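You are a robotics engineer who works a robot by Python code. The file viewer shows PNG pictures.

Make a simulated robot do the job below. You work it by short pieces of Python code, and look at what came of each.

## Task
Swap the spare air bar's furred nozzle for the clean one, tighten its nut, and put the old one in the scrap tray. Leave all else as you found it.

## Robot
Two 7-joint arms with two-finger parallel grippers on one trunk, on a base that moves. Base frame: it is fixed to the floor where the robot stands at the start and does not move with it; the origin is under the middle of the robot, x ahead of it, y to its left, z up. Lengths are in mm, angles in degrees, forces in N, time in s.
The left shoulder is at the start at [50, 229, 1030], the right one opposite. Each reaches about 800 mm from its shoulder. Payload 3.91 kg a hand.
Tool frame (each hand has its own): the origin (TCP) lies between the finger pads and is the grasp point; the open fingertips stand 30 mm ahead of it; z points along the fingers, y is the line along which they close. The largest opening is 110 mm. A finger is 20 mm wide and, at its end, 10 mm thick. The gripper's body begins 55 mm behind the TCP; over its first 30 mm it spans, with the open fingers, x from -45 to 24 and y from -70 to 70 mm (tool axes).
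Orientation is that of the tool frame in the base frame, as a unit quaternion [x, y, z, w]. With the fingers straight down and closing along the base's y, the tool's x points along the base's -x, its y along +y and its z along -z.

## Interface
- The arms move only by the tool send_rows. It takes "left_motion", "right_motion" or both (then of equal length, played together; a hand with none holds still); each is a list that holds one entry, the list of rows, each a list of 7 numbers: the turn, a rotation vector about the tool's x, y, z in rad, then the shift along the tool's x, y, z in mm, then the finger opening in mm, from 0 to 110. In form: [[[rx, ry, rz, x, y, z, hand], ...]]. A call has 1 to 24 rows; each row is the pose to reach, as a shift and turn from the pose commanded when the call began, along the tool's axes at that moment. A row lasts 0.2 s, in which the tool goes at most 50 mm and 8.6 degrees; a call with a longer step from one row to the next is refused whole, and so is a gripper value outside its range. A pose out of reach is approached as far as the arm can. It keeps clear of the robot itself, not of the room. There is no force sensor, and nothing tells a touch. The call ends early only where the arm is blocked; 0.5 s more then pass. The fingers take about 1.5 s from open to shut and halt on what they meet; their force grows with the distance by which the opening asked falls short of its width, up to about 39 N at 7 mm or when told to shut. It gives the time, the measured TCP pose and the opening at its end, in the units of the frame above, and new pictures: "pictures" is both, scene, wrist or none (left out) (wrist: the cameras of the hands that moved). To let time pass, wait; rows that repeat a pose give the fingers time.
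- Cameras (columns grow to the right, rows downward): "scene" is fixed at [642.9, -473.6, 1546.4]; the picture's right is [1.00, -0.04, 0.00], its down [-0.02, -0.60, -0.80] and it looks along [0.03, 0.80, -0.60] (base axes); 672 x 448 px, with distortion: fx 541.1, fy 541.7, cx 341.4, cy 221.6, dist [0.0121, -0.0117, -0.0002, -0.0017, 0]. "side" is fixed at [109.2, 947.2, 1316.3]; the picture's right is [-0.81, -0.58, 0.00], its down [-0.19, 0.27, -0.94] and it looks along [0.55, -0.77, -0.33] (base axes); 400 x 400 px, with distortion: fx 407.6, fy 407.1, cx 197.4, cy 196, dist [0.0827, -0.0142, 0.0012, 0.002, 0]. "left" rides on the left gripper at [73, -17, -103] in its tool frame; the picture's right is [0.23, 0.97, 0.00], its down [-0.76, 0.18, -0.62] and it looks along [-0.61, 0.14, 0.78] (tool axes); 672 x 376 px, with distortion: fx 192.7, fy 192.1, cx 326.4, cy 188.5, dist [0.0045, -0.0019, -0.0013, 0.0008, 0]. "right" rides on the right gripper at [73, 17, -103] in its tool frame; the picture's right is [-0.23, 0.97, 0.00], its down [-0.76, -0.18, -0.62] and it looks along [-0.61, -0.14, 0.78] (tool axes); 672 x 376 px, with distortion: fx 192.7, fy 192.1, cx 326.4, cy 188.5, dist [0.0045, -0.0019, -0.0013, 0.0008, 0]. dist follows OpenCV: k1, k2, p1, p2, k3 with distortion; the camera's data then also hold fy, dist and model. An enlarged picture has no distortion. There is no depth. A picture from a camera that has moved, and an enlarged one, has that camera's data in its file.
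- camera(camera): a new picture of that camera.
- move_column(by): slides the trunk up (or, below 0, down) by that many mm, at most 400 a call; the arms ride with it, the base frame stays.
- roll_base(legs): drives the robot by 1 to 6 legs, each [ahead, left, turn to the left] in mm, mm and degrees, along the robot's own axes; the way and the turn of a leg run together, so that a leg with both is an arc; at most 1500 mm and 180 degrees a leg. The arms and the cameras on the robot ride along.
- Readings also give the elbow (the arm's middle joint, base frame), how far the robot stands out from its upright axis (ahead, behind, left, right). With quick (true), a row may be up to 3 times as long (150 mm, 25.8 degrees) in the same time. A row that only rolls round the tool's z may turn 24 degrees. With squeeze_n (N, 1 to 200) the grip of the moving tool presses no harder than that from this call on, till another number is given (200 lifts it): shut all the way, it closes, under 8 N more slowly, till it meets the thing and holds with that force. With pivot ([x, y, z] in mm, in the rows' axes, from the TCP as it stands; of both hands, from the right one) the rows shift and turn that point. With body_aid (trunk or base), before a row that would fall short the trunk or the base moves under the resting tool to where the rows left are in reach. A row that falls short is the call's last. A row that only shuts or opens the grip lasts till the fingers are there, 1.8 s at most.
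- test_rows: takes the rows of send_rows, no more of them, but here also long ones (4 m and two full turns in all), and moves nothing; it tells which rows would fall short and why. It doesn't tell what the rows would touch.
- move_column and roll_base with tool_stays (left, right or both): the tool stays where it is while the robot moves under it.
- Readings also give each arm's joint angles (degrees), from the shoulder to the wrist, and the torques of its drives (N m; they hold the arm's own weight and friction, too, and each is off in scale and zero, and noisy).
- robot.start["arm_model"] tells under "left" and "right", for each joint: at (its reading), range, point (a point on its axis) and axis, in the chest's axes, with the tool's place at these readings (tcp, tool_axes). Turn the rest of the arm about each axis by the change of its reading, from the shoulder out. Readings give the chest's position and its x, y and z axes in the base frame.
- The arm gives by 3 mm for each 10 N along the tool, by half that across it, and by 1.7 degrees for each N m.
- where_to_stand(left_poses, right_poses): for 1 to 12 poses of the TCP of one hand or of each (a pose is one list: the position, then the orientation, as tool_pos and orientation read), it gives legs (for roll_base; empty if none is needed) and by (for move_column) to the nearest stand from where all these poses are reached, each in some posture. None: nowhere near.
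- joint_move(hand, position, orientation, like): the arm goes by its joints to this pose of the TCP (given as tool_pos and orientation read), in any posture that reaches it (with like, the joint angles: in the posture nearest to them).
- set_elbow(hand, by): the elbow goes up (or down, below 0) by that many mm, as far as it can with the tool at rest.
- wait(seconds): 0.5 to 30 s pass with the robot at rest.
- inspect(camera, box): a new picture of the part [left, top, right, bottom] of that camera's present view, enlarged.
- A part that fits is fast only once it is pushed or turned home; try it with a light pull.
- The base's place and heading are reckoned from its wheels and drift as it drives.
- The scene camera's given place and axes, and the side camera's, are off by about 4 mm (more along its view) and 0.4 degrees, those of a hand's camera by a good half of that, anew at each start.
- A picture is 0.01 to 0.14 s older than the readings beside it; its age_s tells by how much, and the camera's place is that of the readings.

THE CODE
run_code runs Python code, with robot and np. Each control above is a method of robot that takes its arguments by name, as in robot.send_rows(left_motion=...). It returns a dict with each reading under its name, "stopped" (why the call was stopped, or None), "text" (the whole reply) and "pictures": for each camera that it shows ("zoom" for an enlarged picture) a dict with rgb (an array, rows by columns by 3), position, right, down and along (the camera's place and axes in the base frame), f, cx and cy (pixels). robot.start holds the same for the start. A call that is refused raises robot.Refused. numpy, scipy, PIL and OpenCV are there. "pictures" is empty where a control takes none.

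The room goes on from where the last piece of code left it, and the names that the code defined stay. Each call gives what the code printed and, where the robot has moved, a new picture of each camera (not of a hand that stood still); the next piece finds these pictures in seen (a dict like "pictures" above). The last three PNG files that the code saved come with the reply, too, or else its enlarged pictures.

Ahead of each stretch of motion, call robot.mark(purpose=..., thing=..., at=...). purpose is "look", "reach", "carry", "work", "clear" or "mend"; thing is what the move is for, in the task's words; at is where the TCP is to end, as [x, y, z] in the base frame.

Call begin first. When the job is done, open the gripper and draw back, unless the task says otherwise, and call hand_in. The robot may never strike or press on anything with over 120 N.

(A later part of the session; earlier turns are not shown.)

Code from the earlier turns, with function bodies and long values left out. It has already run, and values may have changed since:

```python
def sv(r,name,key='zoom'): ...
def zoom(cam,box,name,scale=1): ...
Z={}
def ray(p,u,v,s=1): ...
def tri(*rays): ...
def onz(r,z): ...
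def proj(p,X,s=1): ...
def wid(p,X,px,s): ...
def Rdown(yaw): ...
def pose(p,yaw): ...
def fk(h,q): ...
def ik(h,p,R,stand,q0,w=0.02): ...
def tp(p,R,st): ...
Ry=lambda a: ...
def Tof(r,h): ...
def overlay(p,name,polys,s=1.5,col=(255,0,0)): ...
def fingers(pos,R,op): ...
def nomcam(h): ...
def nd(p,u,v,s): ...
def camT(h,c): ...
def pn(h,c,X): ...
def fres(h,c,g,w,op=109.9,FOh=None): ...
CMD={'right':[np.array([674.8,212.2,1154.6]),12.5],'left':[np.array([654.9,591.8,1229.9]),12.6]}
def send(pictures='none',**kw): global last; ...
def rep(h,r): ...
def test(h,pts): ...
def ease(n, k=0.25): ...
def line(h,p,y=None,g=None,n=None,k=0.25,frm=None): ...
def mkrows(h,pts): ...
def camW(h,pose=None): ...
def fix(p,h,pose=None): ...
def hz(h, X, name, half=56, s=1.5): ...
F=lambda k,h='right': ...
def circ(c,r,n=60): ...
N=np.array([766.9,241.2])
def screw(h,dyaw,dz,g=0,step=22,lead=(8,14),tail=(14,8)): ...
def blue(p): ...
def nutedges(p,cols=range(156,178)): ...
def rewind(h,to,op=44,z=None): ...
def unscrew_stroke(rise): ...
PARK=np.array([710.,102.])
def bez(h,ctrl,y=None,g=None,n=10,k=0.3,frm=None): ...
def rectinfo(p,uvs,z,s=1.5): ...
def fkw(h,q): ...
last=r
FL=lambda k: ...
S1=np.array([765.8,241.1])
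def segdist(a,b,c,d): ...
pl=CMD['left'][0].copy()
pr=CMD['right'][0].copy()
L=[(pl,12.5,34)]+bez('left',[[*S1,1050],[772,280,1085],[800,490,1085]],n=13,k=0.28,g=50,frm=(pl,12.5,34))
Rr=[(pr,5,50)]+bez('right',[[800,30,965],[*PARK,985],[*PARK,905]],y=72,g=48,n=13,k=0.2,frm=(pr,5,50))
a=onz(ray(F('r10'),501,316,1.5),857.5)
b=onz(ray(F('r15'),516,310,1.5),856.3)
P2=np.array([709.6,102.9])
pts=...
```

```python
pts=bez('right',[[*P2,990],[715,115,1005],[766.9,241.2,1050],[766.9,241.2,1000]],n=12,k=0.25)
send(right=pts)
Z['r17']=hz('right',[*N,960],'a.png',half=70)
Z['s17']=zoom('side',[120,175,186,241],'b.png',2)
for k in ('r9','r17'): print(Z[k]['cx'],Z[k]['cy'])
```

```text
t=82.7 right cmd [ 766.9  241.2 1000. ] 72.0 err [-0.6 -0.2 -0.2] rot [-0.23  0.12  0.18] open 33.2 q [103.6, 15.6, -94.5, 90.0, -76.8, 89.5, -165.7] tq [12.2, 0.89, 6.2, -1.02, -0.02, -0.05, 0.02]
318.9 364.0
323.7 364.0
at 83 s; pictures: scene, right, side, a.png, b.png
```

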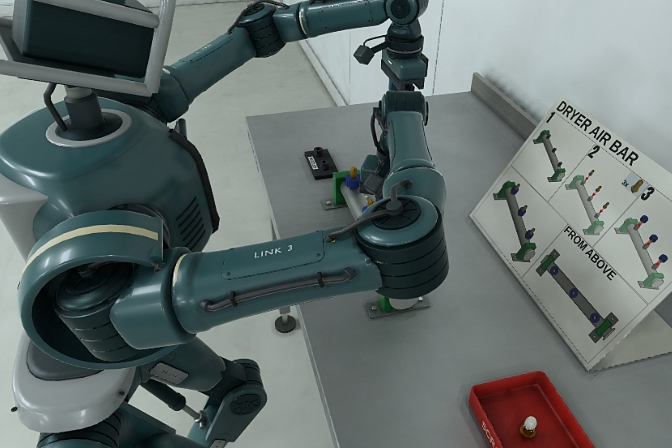

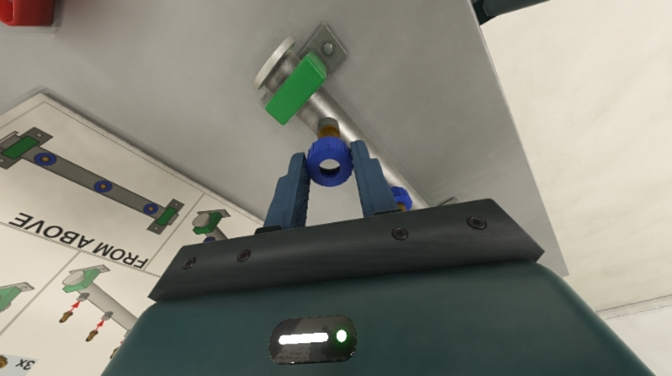

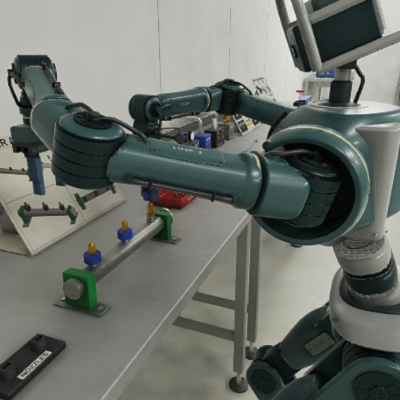

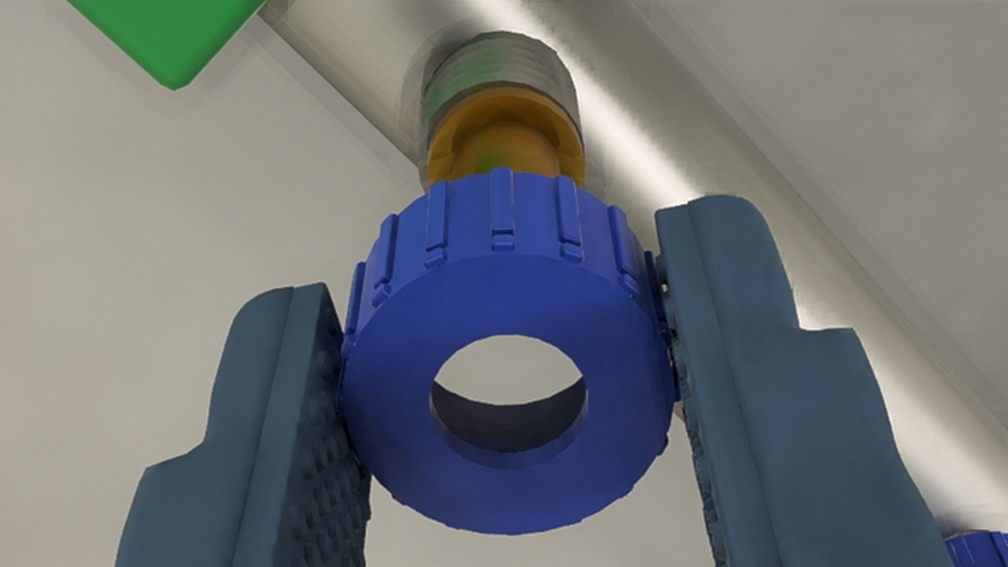

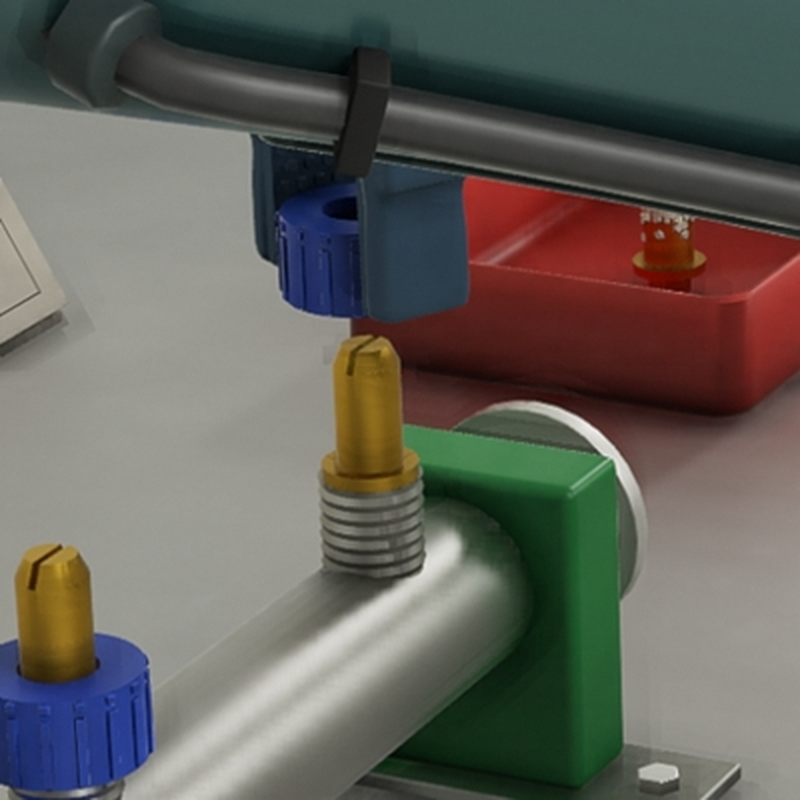

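```python
send(right=[(np.array([*N,z]),72,0) for z in (994,986,979,973,967,961,956.5,953.0)])
Z['r18']=hz('right',[*N,940],'a.png',half=70)
Z['s18']=zoom('side',[120,185,186,251],'b.png',2)
print((nutedges(Z['s_old'])-nutedges(Z['s18']))/2.25)
```

```text
t=84.6 right cmd [766.9 241.2 953. ] 72 err [-0.3  0.9  1.6] rot [-0.23  0.12  0.18] open 33.2 q [99.3, 15.8, -97.2, 91.3, -81.1, 85.4, -164.8] tq [11.26, -0.08, 5.58, -1.02, 0.06, 0.14, -0.06]
5.99833333333336
at 85 s; pictures: scene, right, side, a.png, b.png
```

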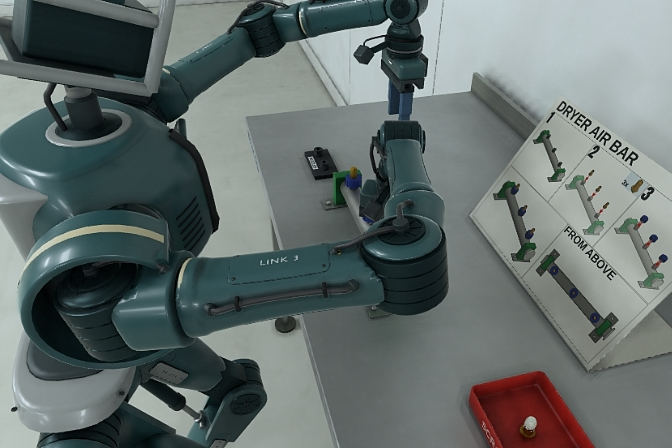

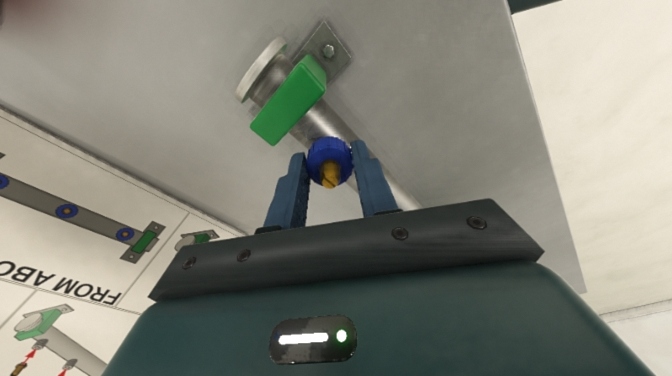

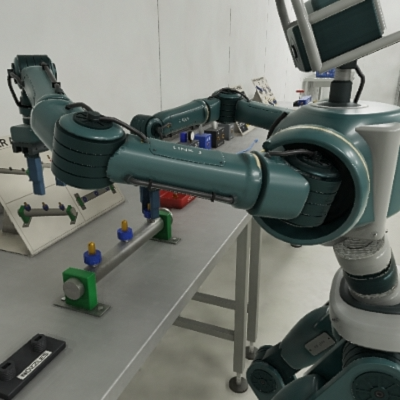

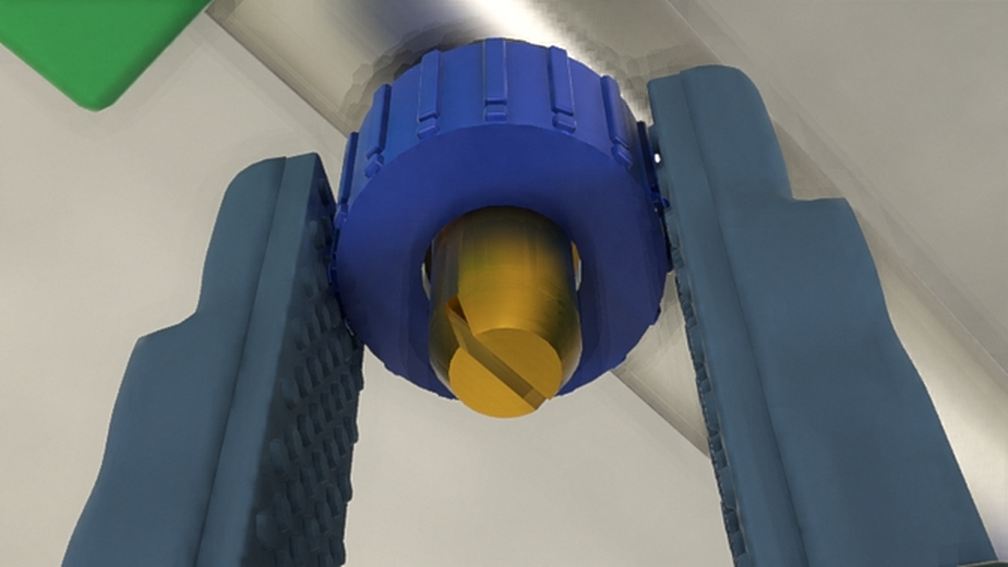

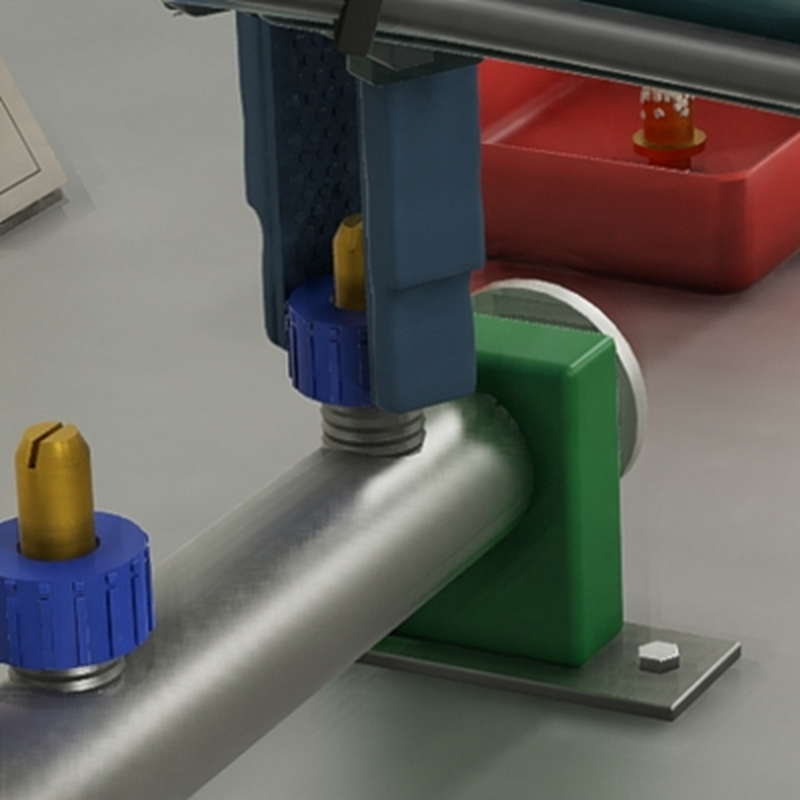

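```python
robot.mark(purpose='work',thing='the nut (screw on and tighten)',at=[*N,948])
send(right=screw('right',-322,-2.0))
Z['r19']=hz('right',[*N,938],'a.png',half=70)
Z['s19']=zoom('side',[120,185,186,251],'b.png',2)
print((nutedges(Z['s_old'])-nutedges(Z['s19']))/2.25)
```

```text
t=88.4 right cmd [766.9 241.2 951. ] -250.0 err [-0.2  0.3  2.4] rot [-0.16 -0.03  0.11] open 33.2 q [119.9, 7.9, -124.2, 91.5, -57.5, 63.8, 149.1] tq [11.1, 0.92, 3.95, -2.04, 0.21, -0.01, 0.03]
4.206464646464673
at 88 s; pictures: scene, right, side, a.png, b.png
```

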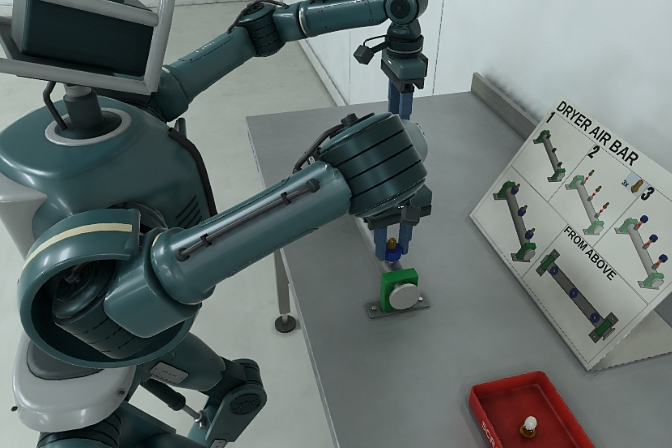

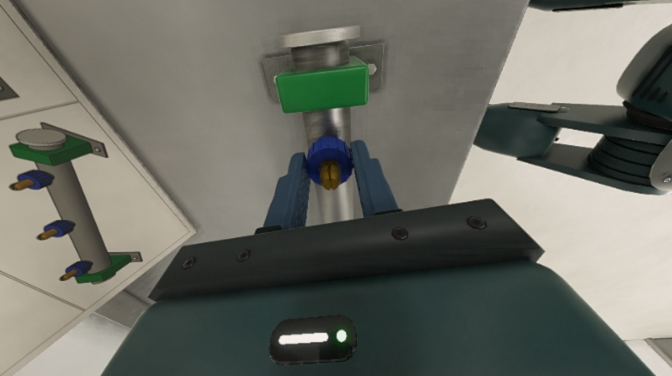

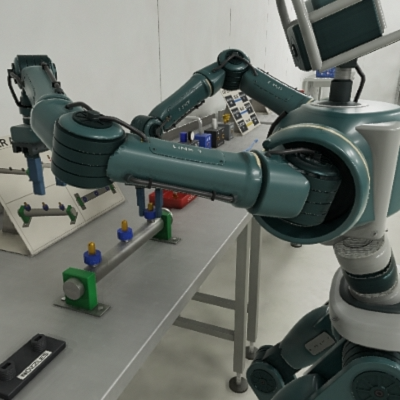

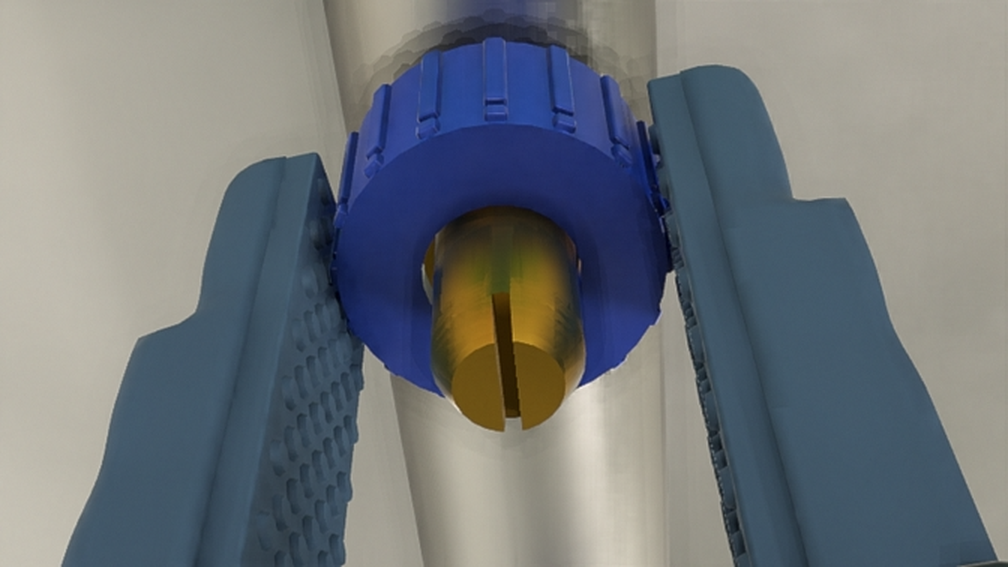

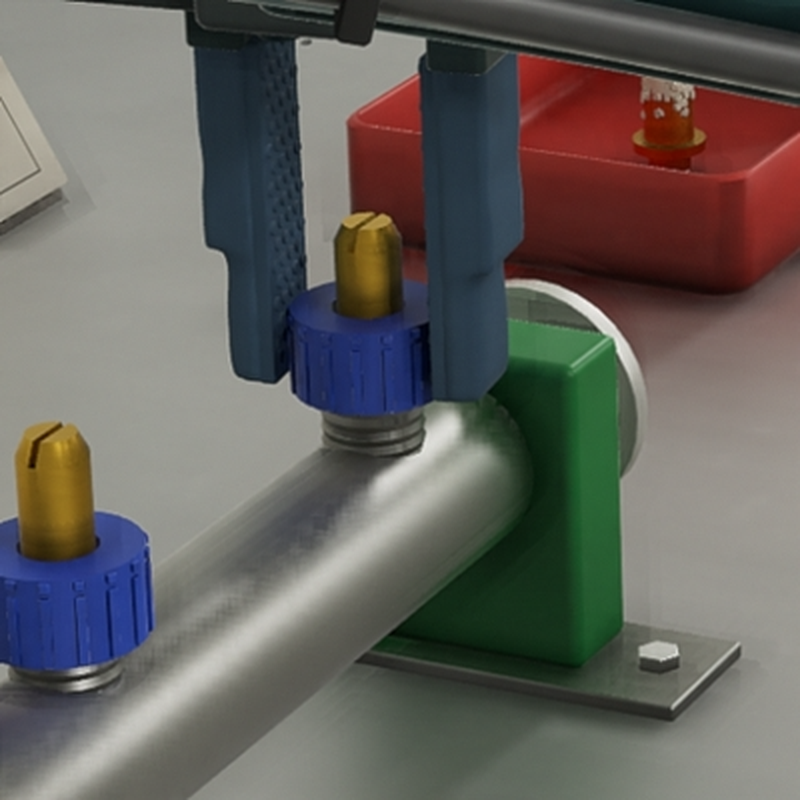

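```python
rewind('right',72,z=952.2)
send(right=screw('right',-322,-2.0))
Z['s20']=zoom('side',[120,185,186,251],'a.png',2)
h=(nutedges(Z['s_old'])-nutedges(Z['s20']))/2.25; print(h)
if abs(h-2.4)<0.4:
    rewind('right',72,z=950.4)
    send(right=screw('right',-322,-2.0))
    Z['s21']=zoom('side',[120,185,186,251],'b.png',2)
    print((nutedges(Z['s_old'])-nutedges(Z['s21']))/2.25)
    Z['r21']=hz('right',[*N,935],'c.png',half=70)
```

```text
t=92.9 right cmd [766.9 241.2 952.2] 72.0 err [ 0.  -0.2  1.4] rot [0.28 0.2  0.02] open 33.2 q [98.9, 16.1, -97.5, 91.6, -81.3, 84.5, -164.9] tq [12.58, 0.78, 6.32, -0.93, -0.01, 0.05, -0.01]
t=96.7 right cmd [766.9 241.2 950.2] -250.0 err [-0.2  0.  -0.5] rot [-0.12  0.23 -0.05] open 32.7 q [119.3, 8.3, -123.6, 91.4, -58.2, 64.3, 149.6] tq [12.0, 1.47, 4.76, -2.27, 0.19, -0.02, 0.01]
2.4717676767676897
t=101.4 right cmd [766.9 241.2 950.4] 72.0 err [-0.6  0.2 -0.4] rot [0.   0.   0.02] open 32.3 q [98.7, 15.9, -97.8, 91.7, -81.8, 84.4, -164.7] tq [13.42, 0.58, 7.12, -0.95, 0.02, 0.02, -0.02]
t=105.3 right cmd [766.9 241.2 948.4] -250.0 err [ 0.  -0.3  0.4] rot [ 0.    0.   -0.21] open 32.3 q [118.8, 8.5, -123.6, 91.8, -58.9, 63.8, 150.1] tq [13.28, 2.67, 5.39, -2.93, -0.1, -0.02, 0.01]
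0.7017171717171777
at 105 s; pictures: scene, right, side, a.png, b.png, c.png
```

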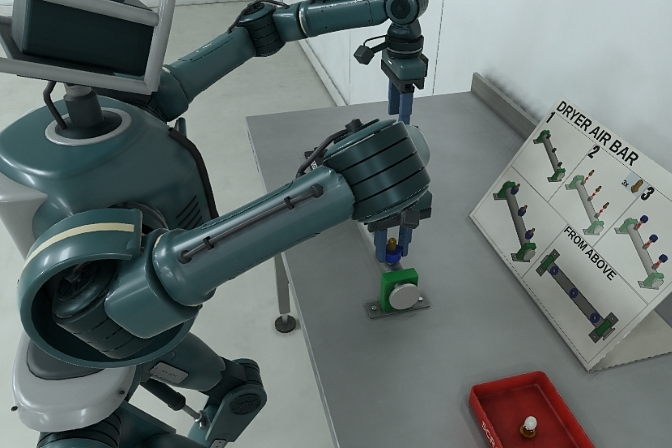

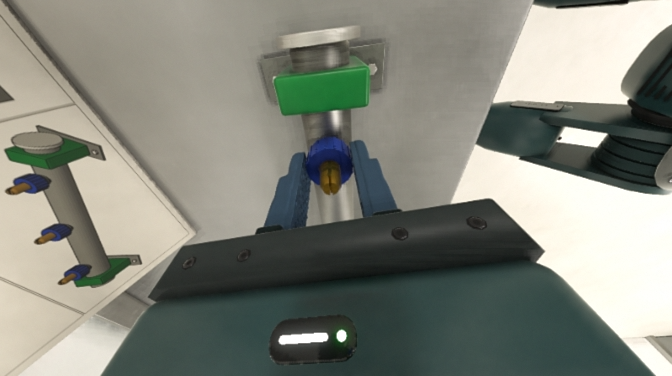

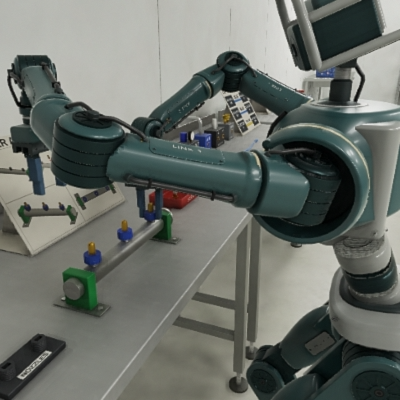

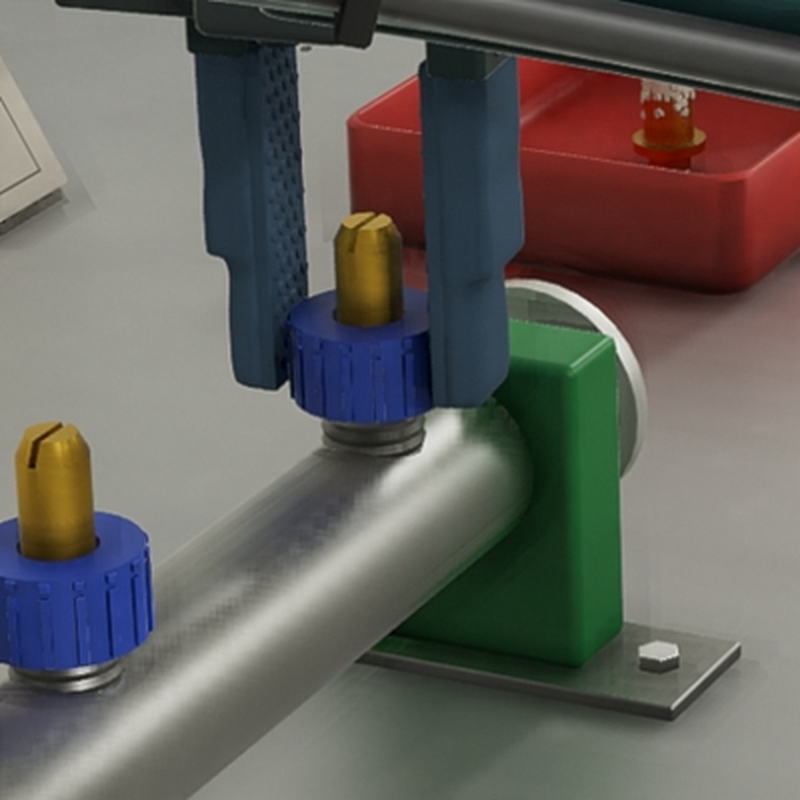

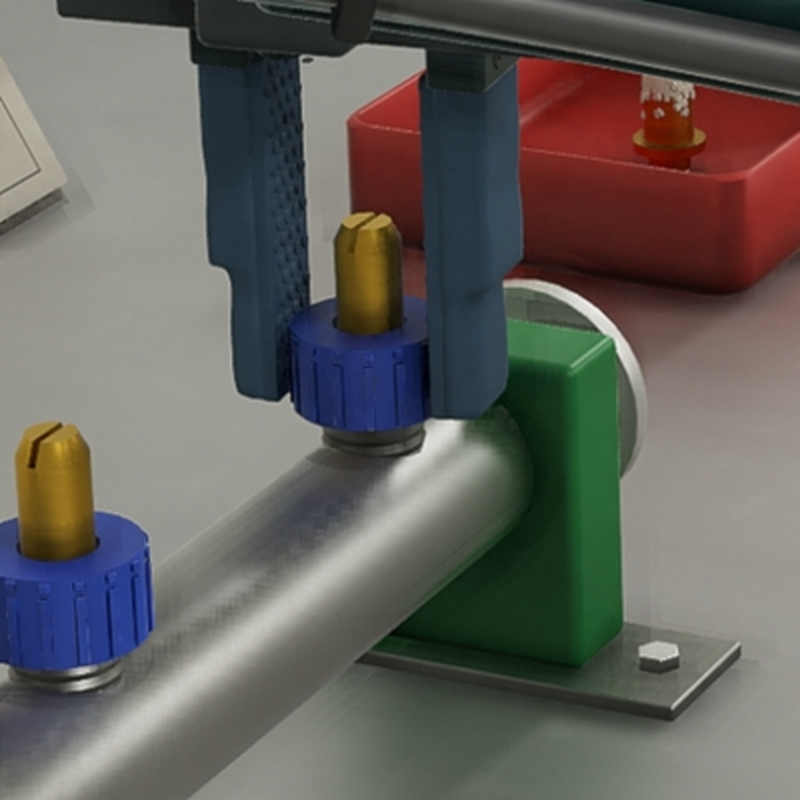

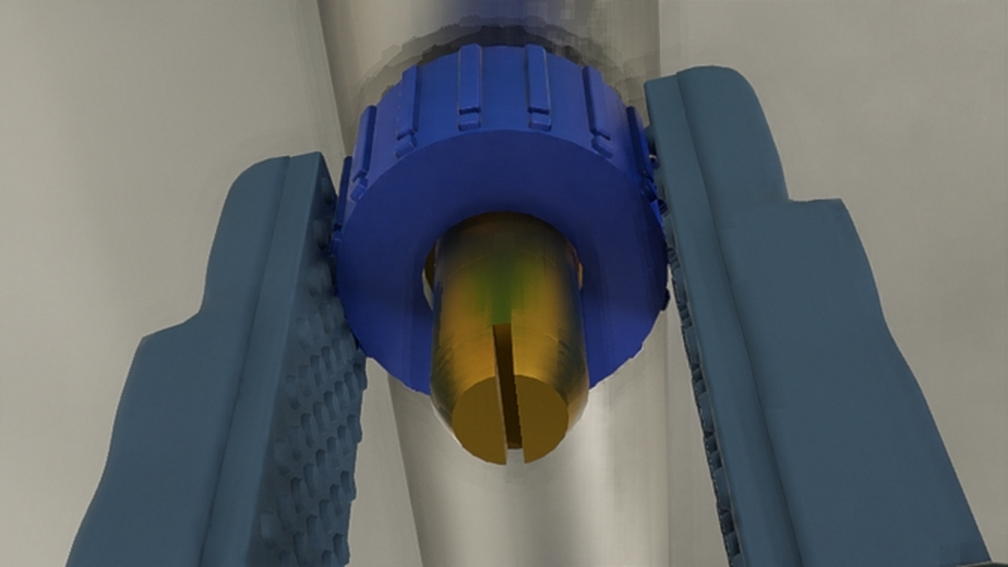

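```python
rewind('right',-62,z=948.6)
Z['r22']=hz('right',[*N,935],'a.png',half=70)
send(right=screw('right',-100,-0.6,lead=(10,),tail=(14,9,6)))
Z['r23']=hz('right',[*N,935],'b.png',half=70)
Z['s23']=zoom('side',[120,185,186,251],'c.png',2)
print((nutedges(Z['s_old'])-nutedges(Z['s23']))/2.25)
```

```text
t=108.4 right cmd [766.9 241.2 948.6] -62.0 err [-0.2  0.   1.1] rot [-0.06 -0.1  -0.01] open 32.9 q [104.4, 14.9, -104.5, 91.9, -76.3, 79.1, -31.5] tq [12.4, 0.46, 5.94, -0.31, 0.45, 0.17, 0.04]
t=110.2 right cmd [766.9 241.2 948. ] -162.0 err [1.4 0.1 1.9] rot [-0.24  0.08 -0.17] open 32.8 q [110.6, 12.6, -112.7, 91.6, -69.5, 72.7, 66.4] tq [12.11, 0.24, 5.52, -0.67, 0.59, 0.04, 0.0]
Traceback (most recent call last):
  File "code55", line 6, in <module>
    print((nutedges(Z['s_old'])-nutedges(Z['s23']))/2.25)
                                ~~~~~~~~^^^^^^^^^^
  File "code26", line 7, in nutedges
    out.append(130+i[-1]-2+col[i[-1]-2:i[-1]+3].sum())
                   ~^^^^
IndexError: index -1 is out of bounds for axis 0 with size 0
at 110 s; pictures: scene, right, side, a.png, b.png, c.png
```

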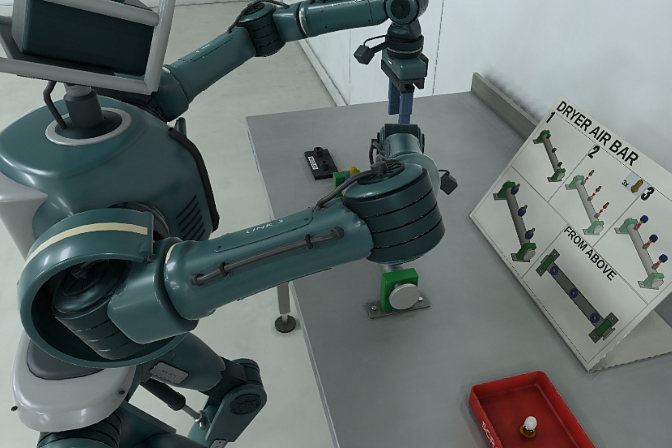

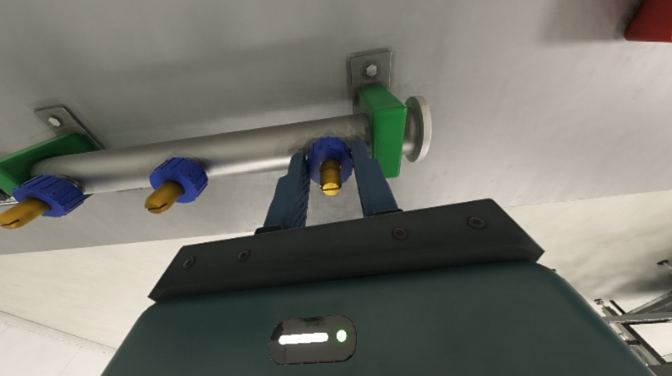

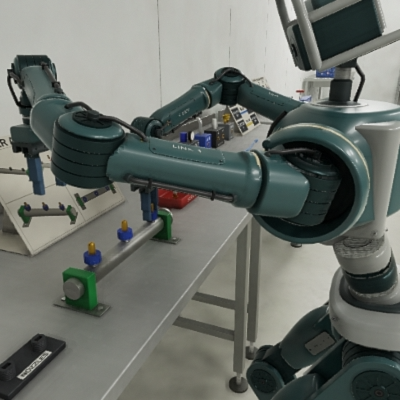

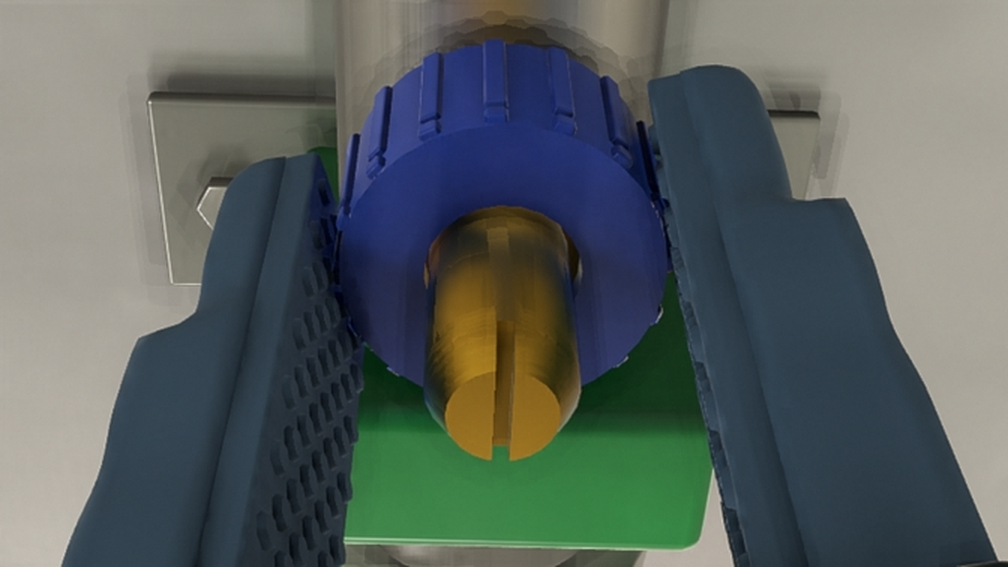

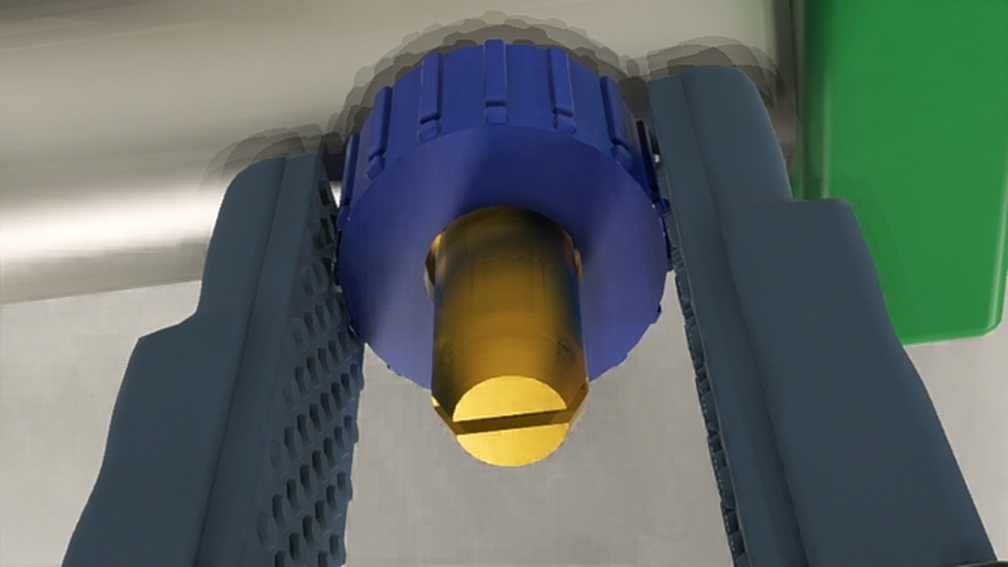

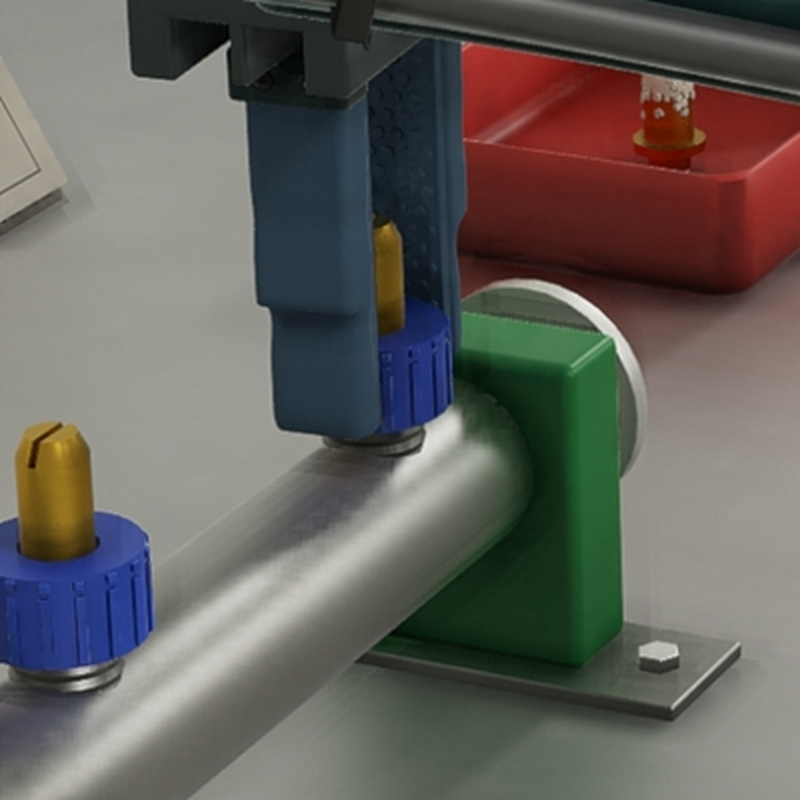

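```python
def ribshift(a,b):
    # sideways shift of the front ribs between two hand pictures, in degrees of the nut
    def prof(p):
        g=np.asarray(p['rgb']).astype(float)[...,2]
        v0=int(round(p['cy']-Z['r22']['cy'])); u0=int(round(p['cx']-Z['r22']['cx']))
        s=g[45+v0:68+v0,285+u0:380+u0].mean(0); return s-np.convolve(np.pad(s,6,'edge'),np.ones(13)/13,'valid')
    A,B=prof(a),prof(b); c=[np.dot(A[22:-22],np.roll(B,-k)[22:-22]) for k in range(-22,23)]
    return (int(np.argmax(c))-22)*22.5/45.5
def nutR(p): return nutedges(p,range(194,212))
p=CMD['right'][0].copy()
send(right=[(p,-162-a,0) for a in (6,12,18,22)])
Z['r24']=hz('right',[*N,935],'a.png',half=70)
Z['s24']=zoom('side',[120,185,186,251],'b.png',2)
print('slip',ribshift(Z['r22'],Z['r24']),'height',[(nutR(Z['s_old'])-nutR(Z[k]))/2.25 for k in ('s23','s24')])
```

```text
t=111.2 right cmd [766.9 241.2 948. ] -184 err [1.4 0.  1.8] rot [-0.12 -0.23  0.1 ] open 32.8 q [112.1, 12.0, -114.6, 91.6, -67.9, 71.2, 87.7] tq [11.93, 0.01, 5.62, -1.23, 0.78, 0.35, 0.0]
slip 0.0 height [np.float64(-0.011604938271615437), np.float64(-0.1949999999999995)]
at 111 s; pictures: scene, right, side, a.png, b.png
```

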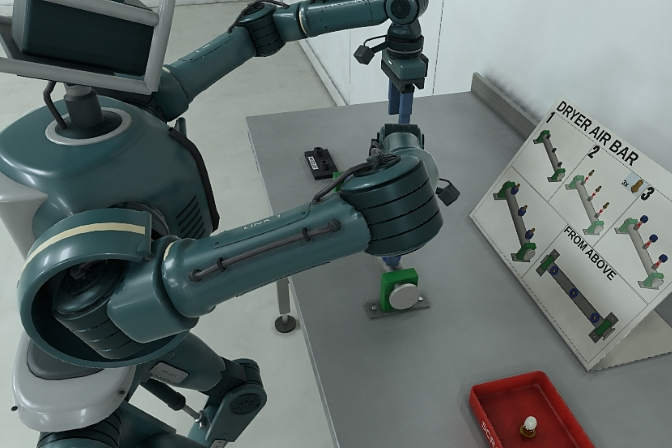

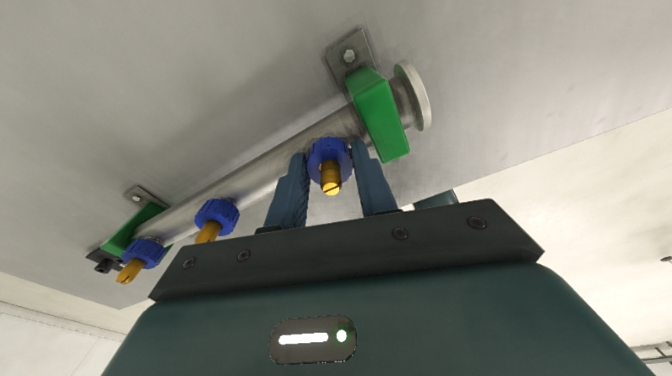

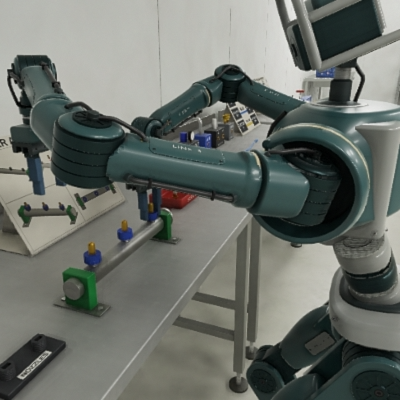

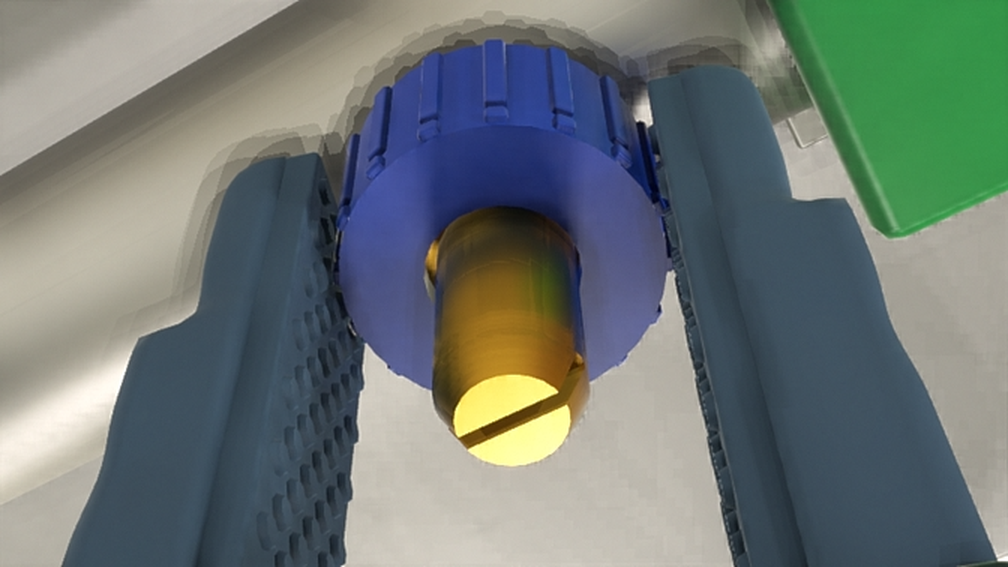

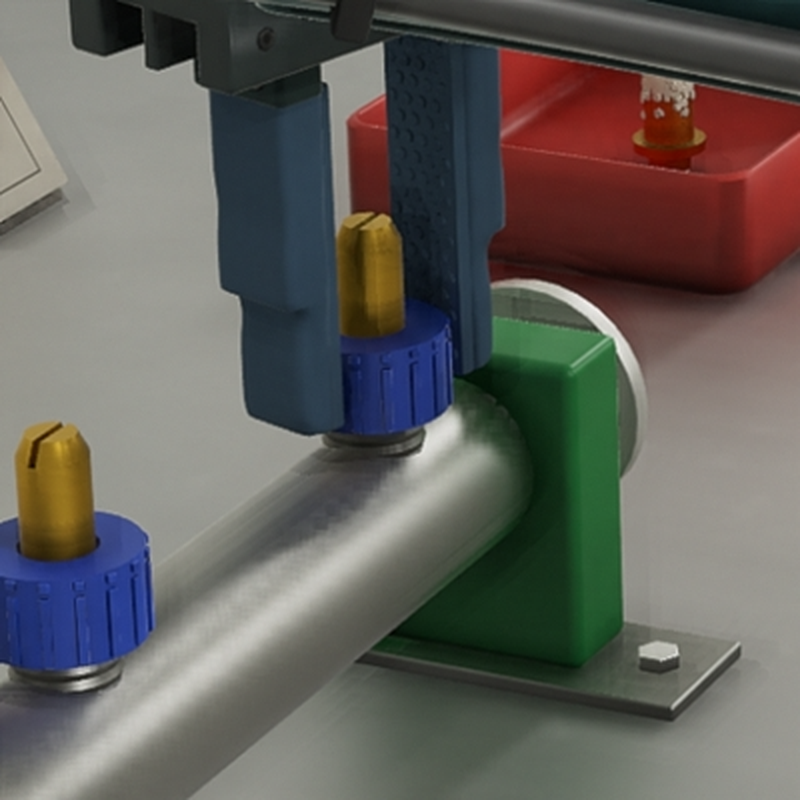

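```python
def more(d,tag):
    p,y=CMD['right']; n=int(np.ceil(d/6))
    send(right=[(p.copy(),y-d*(i+1)/n,0) for i in range(n)])
    Z['r'+tag]=hz('right',[*N,935],'a.png',half=70)
    Z['s'+tag]=zoom('side',[120,185,186,251],'b.png',2)
    print('slip',ribshift(Z['r22'],Z['r'+tag]))
    try: print('height',(nutR(Z['s_old'])-nutR(Z['s'+tag]))/2.25)
    except Exception: pass
more(20,'25')
```

```text
t=112.4 right cmd [766.9 241.2 948. ] -204.0 err [ 1.3 -0.1  1.6] rot [-0.14 -0.09 -0.01] open 32.8 q [114.2, 11.0, -117.4, 91.6, -65.3, 69.1, 106.8] tq [11.92, 0.69, 5.51, -0.85, 0.71, 0.08, 0.04]
slip 0.989010989010989
height -0.2253703703703675
at 112 s; pictures: scene, right, side, a.png, b.png
```

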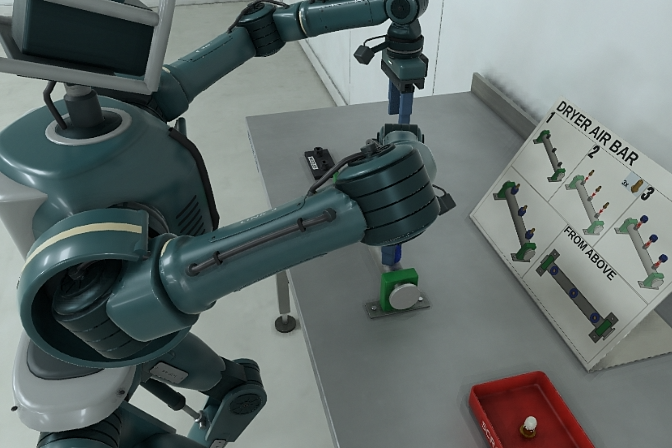

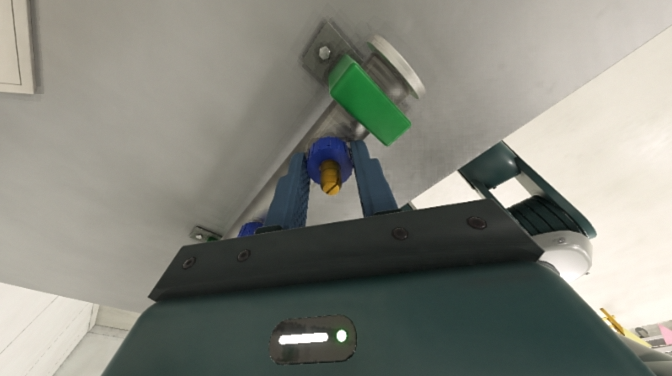

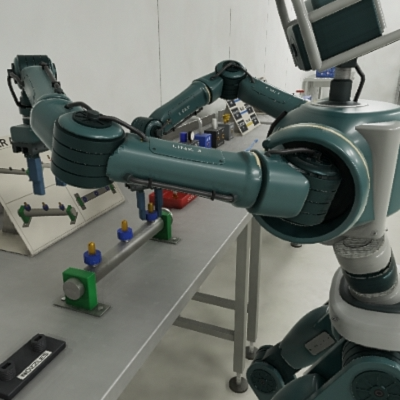

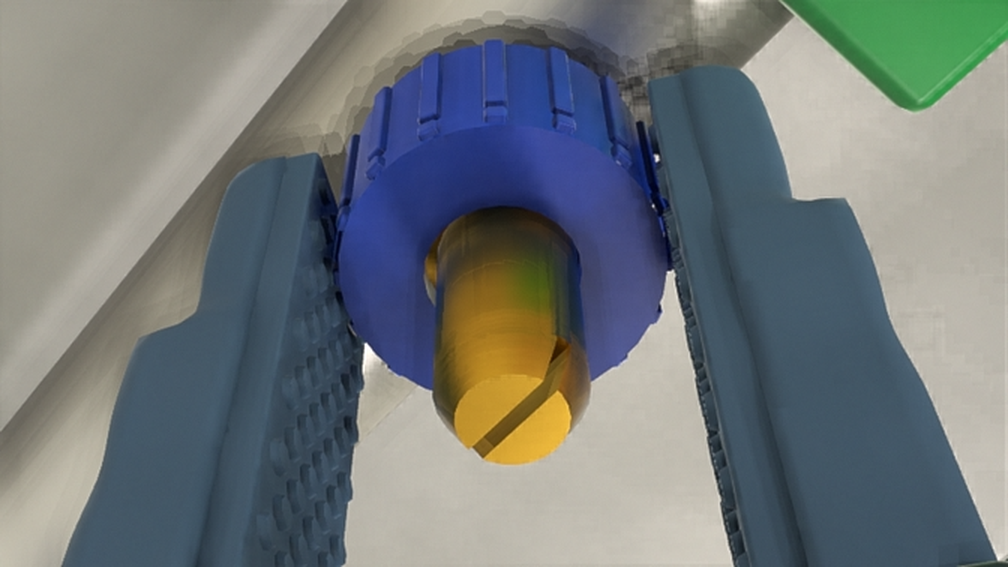

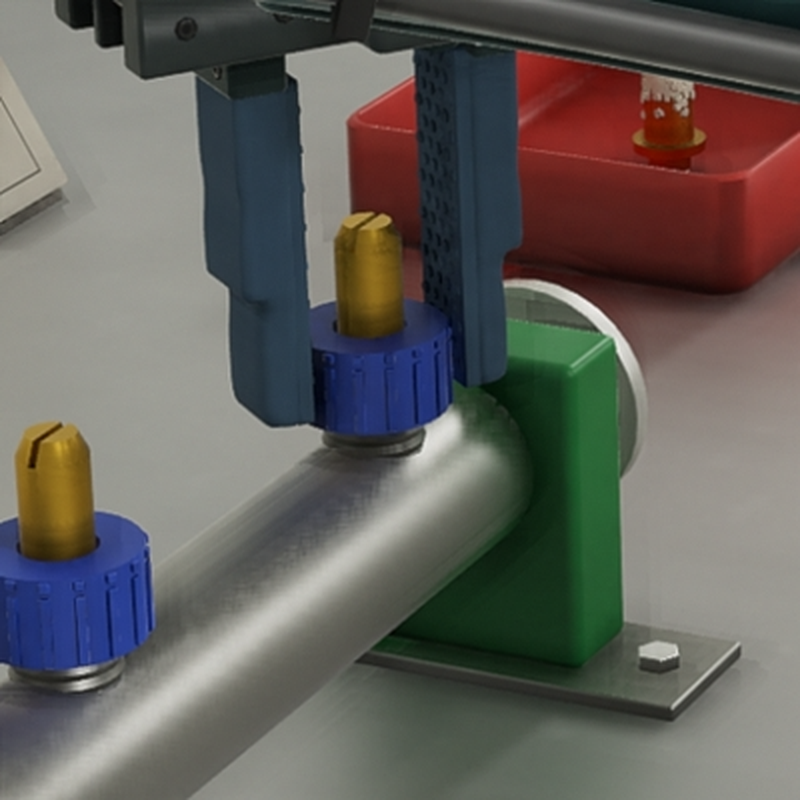

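```python
more(30,'26')
```

```text
t=113.8 right cmd [766.9 241.2 948. ] -234.0 err [ 1.3 -0.2  1.5] rot [-0.15 -0.05  0.51] open 32.8 q [116.6, 9.7, -120.6, 91.5, -61.9, 66.5, 134.9] tq [12.34, 1.23, 5.21, -2.09, 0.16, -0.19, 0.1]
slip 1.4835164835164836
height -0.4241975308641991
at 114 s; pictures: scene, right, side, a.png, b.png
```

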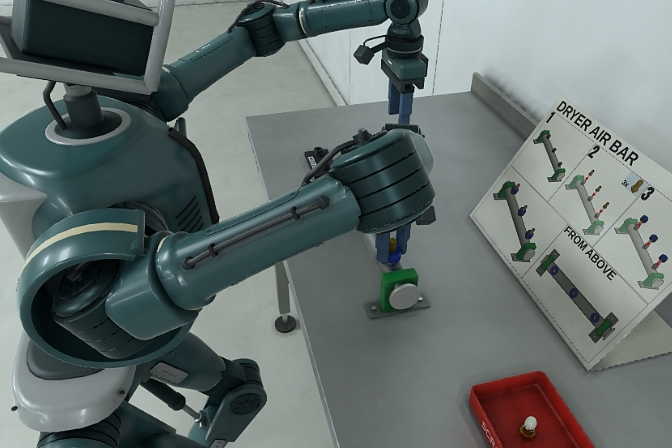

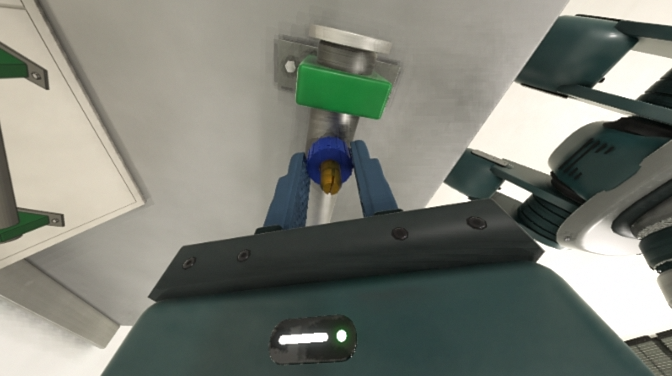

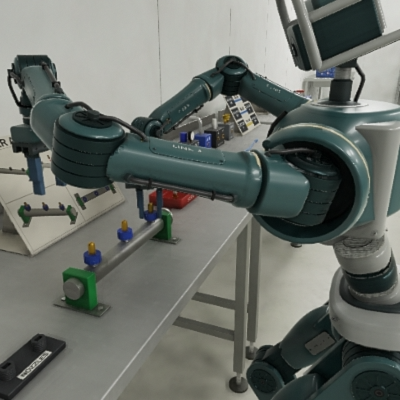

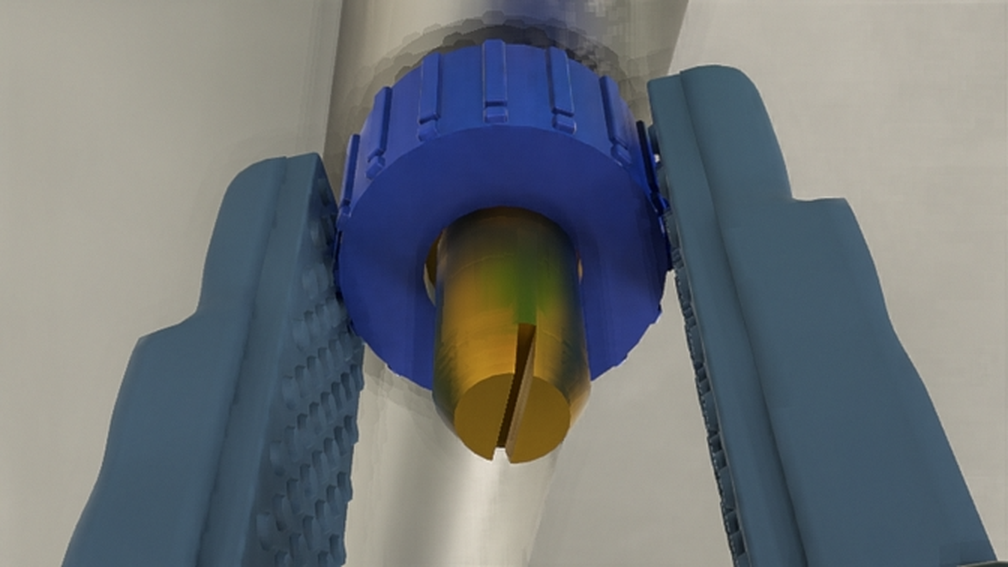

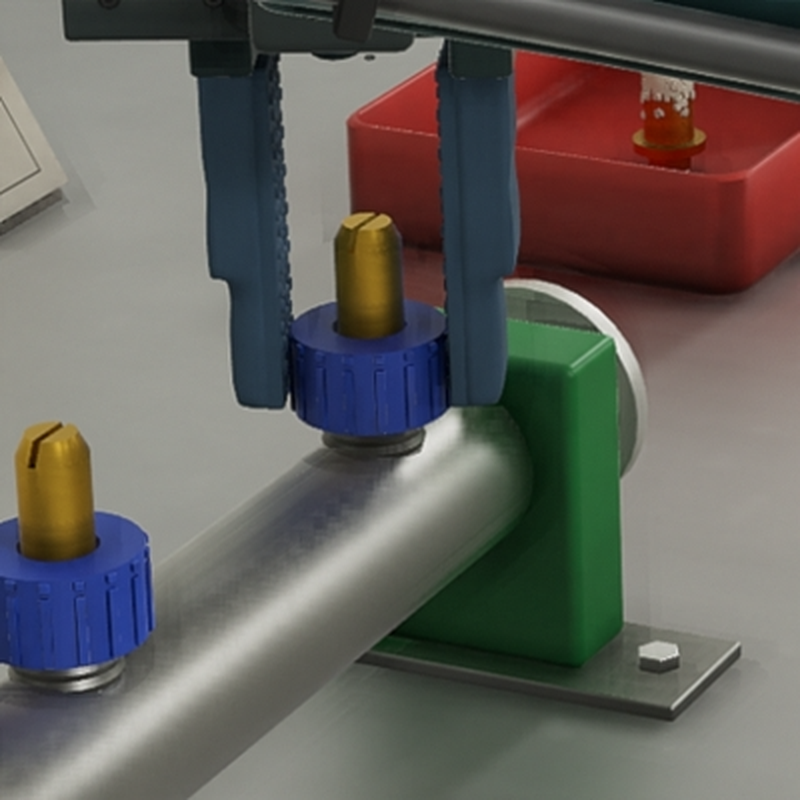

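```python
more(15,'27')
```

```text
t=115.2 right cmd [766.9 241.2 948. ] -249.0 err [ 1.3 -0.3  1.4] rot [-0.09  0.06  0.19] open 32.8 q [118.0, 8.9, -122.4, 91.5, -60.0, 65.0, 149.1] tq [12.14, 1.52, 5.11, -2.49, 0.06, 0.0, 0.09]
slip 1.4835164835164836
height -0.38018518518518046
at 115 s; pictures: scene, right, side, a.png, b.png
```

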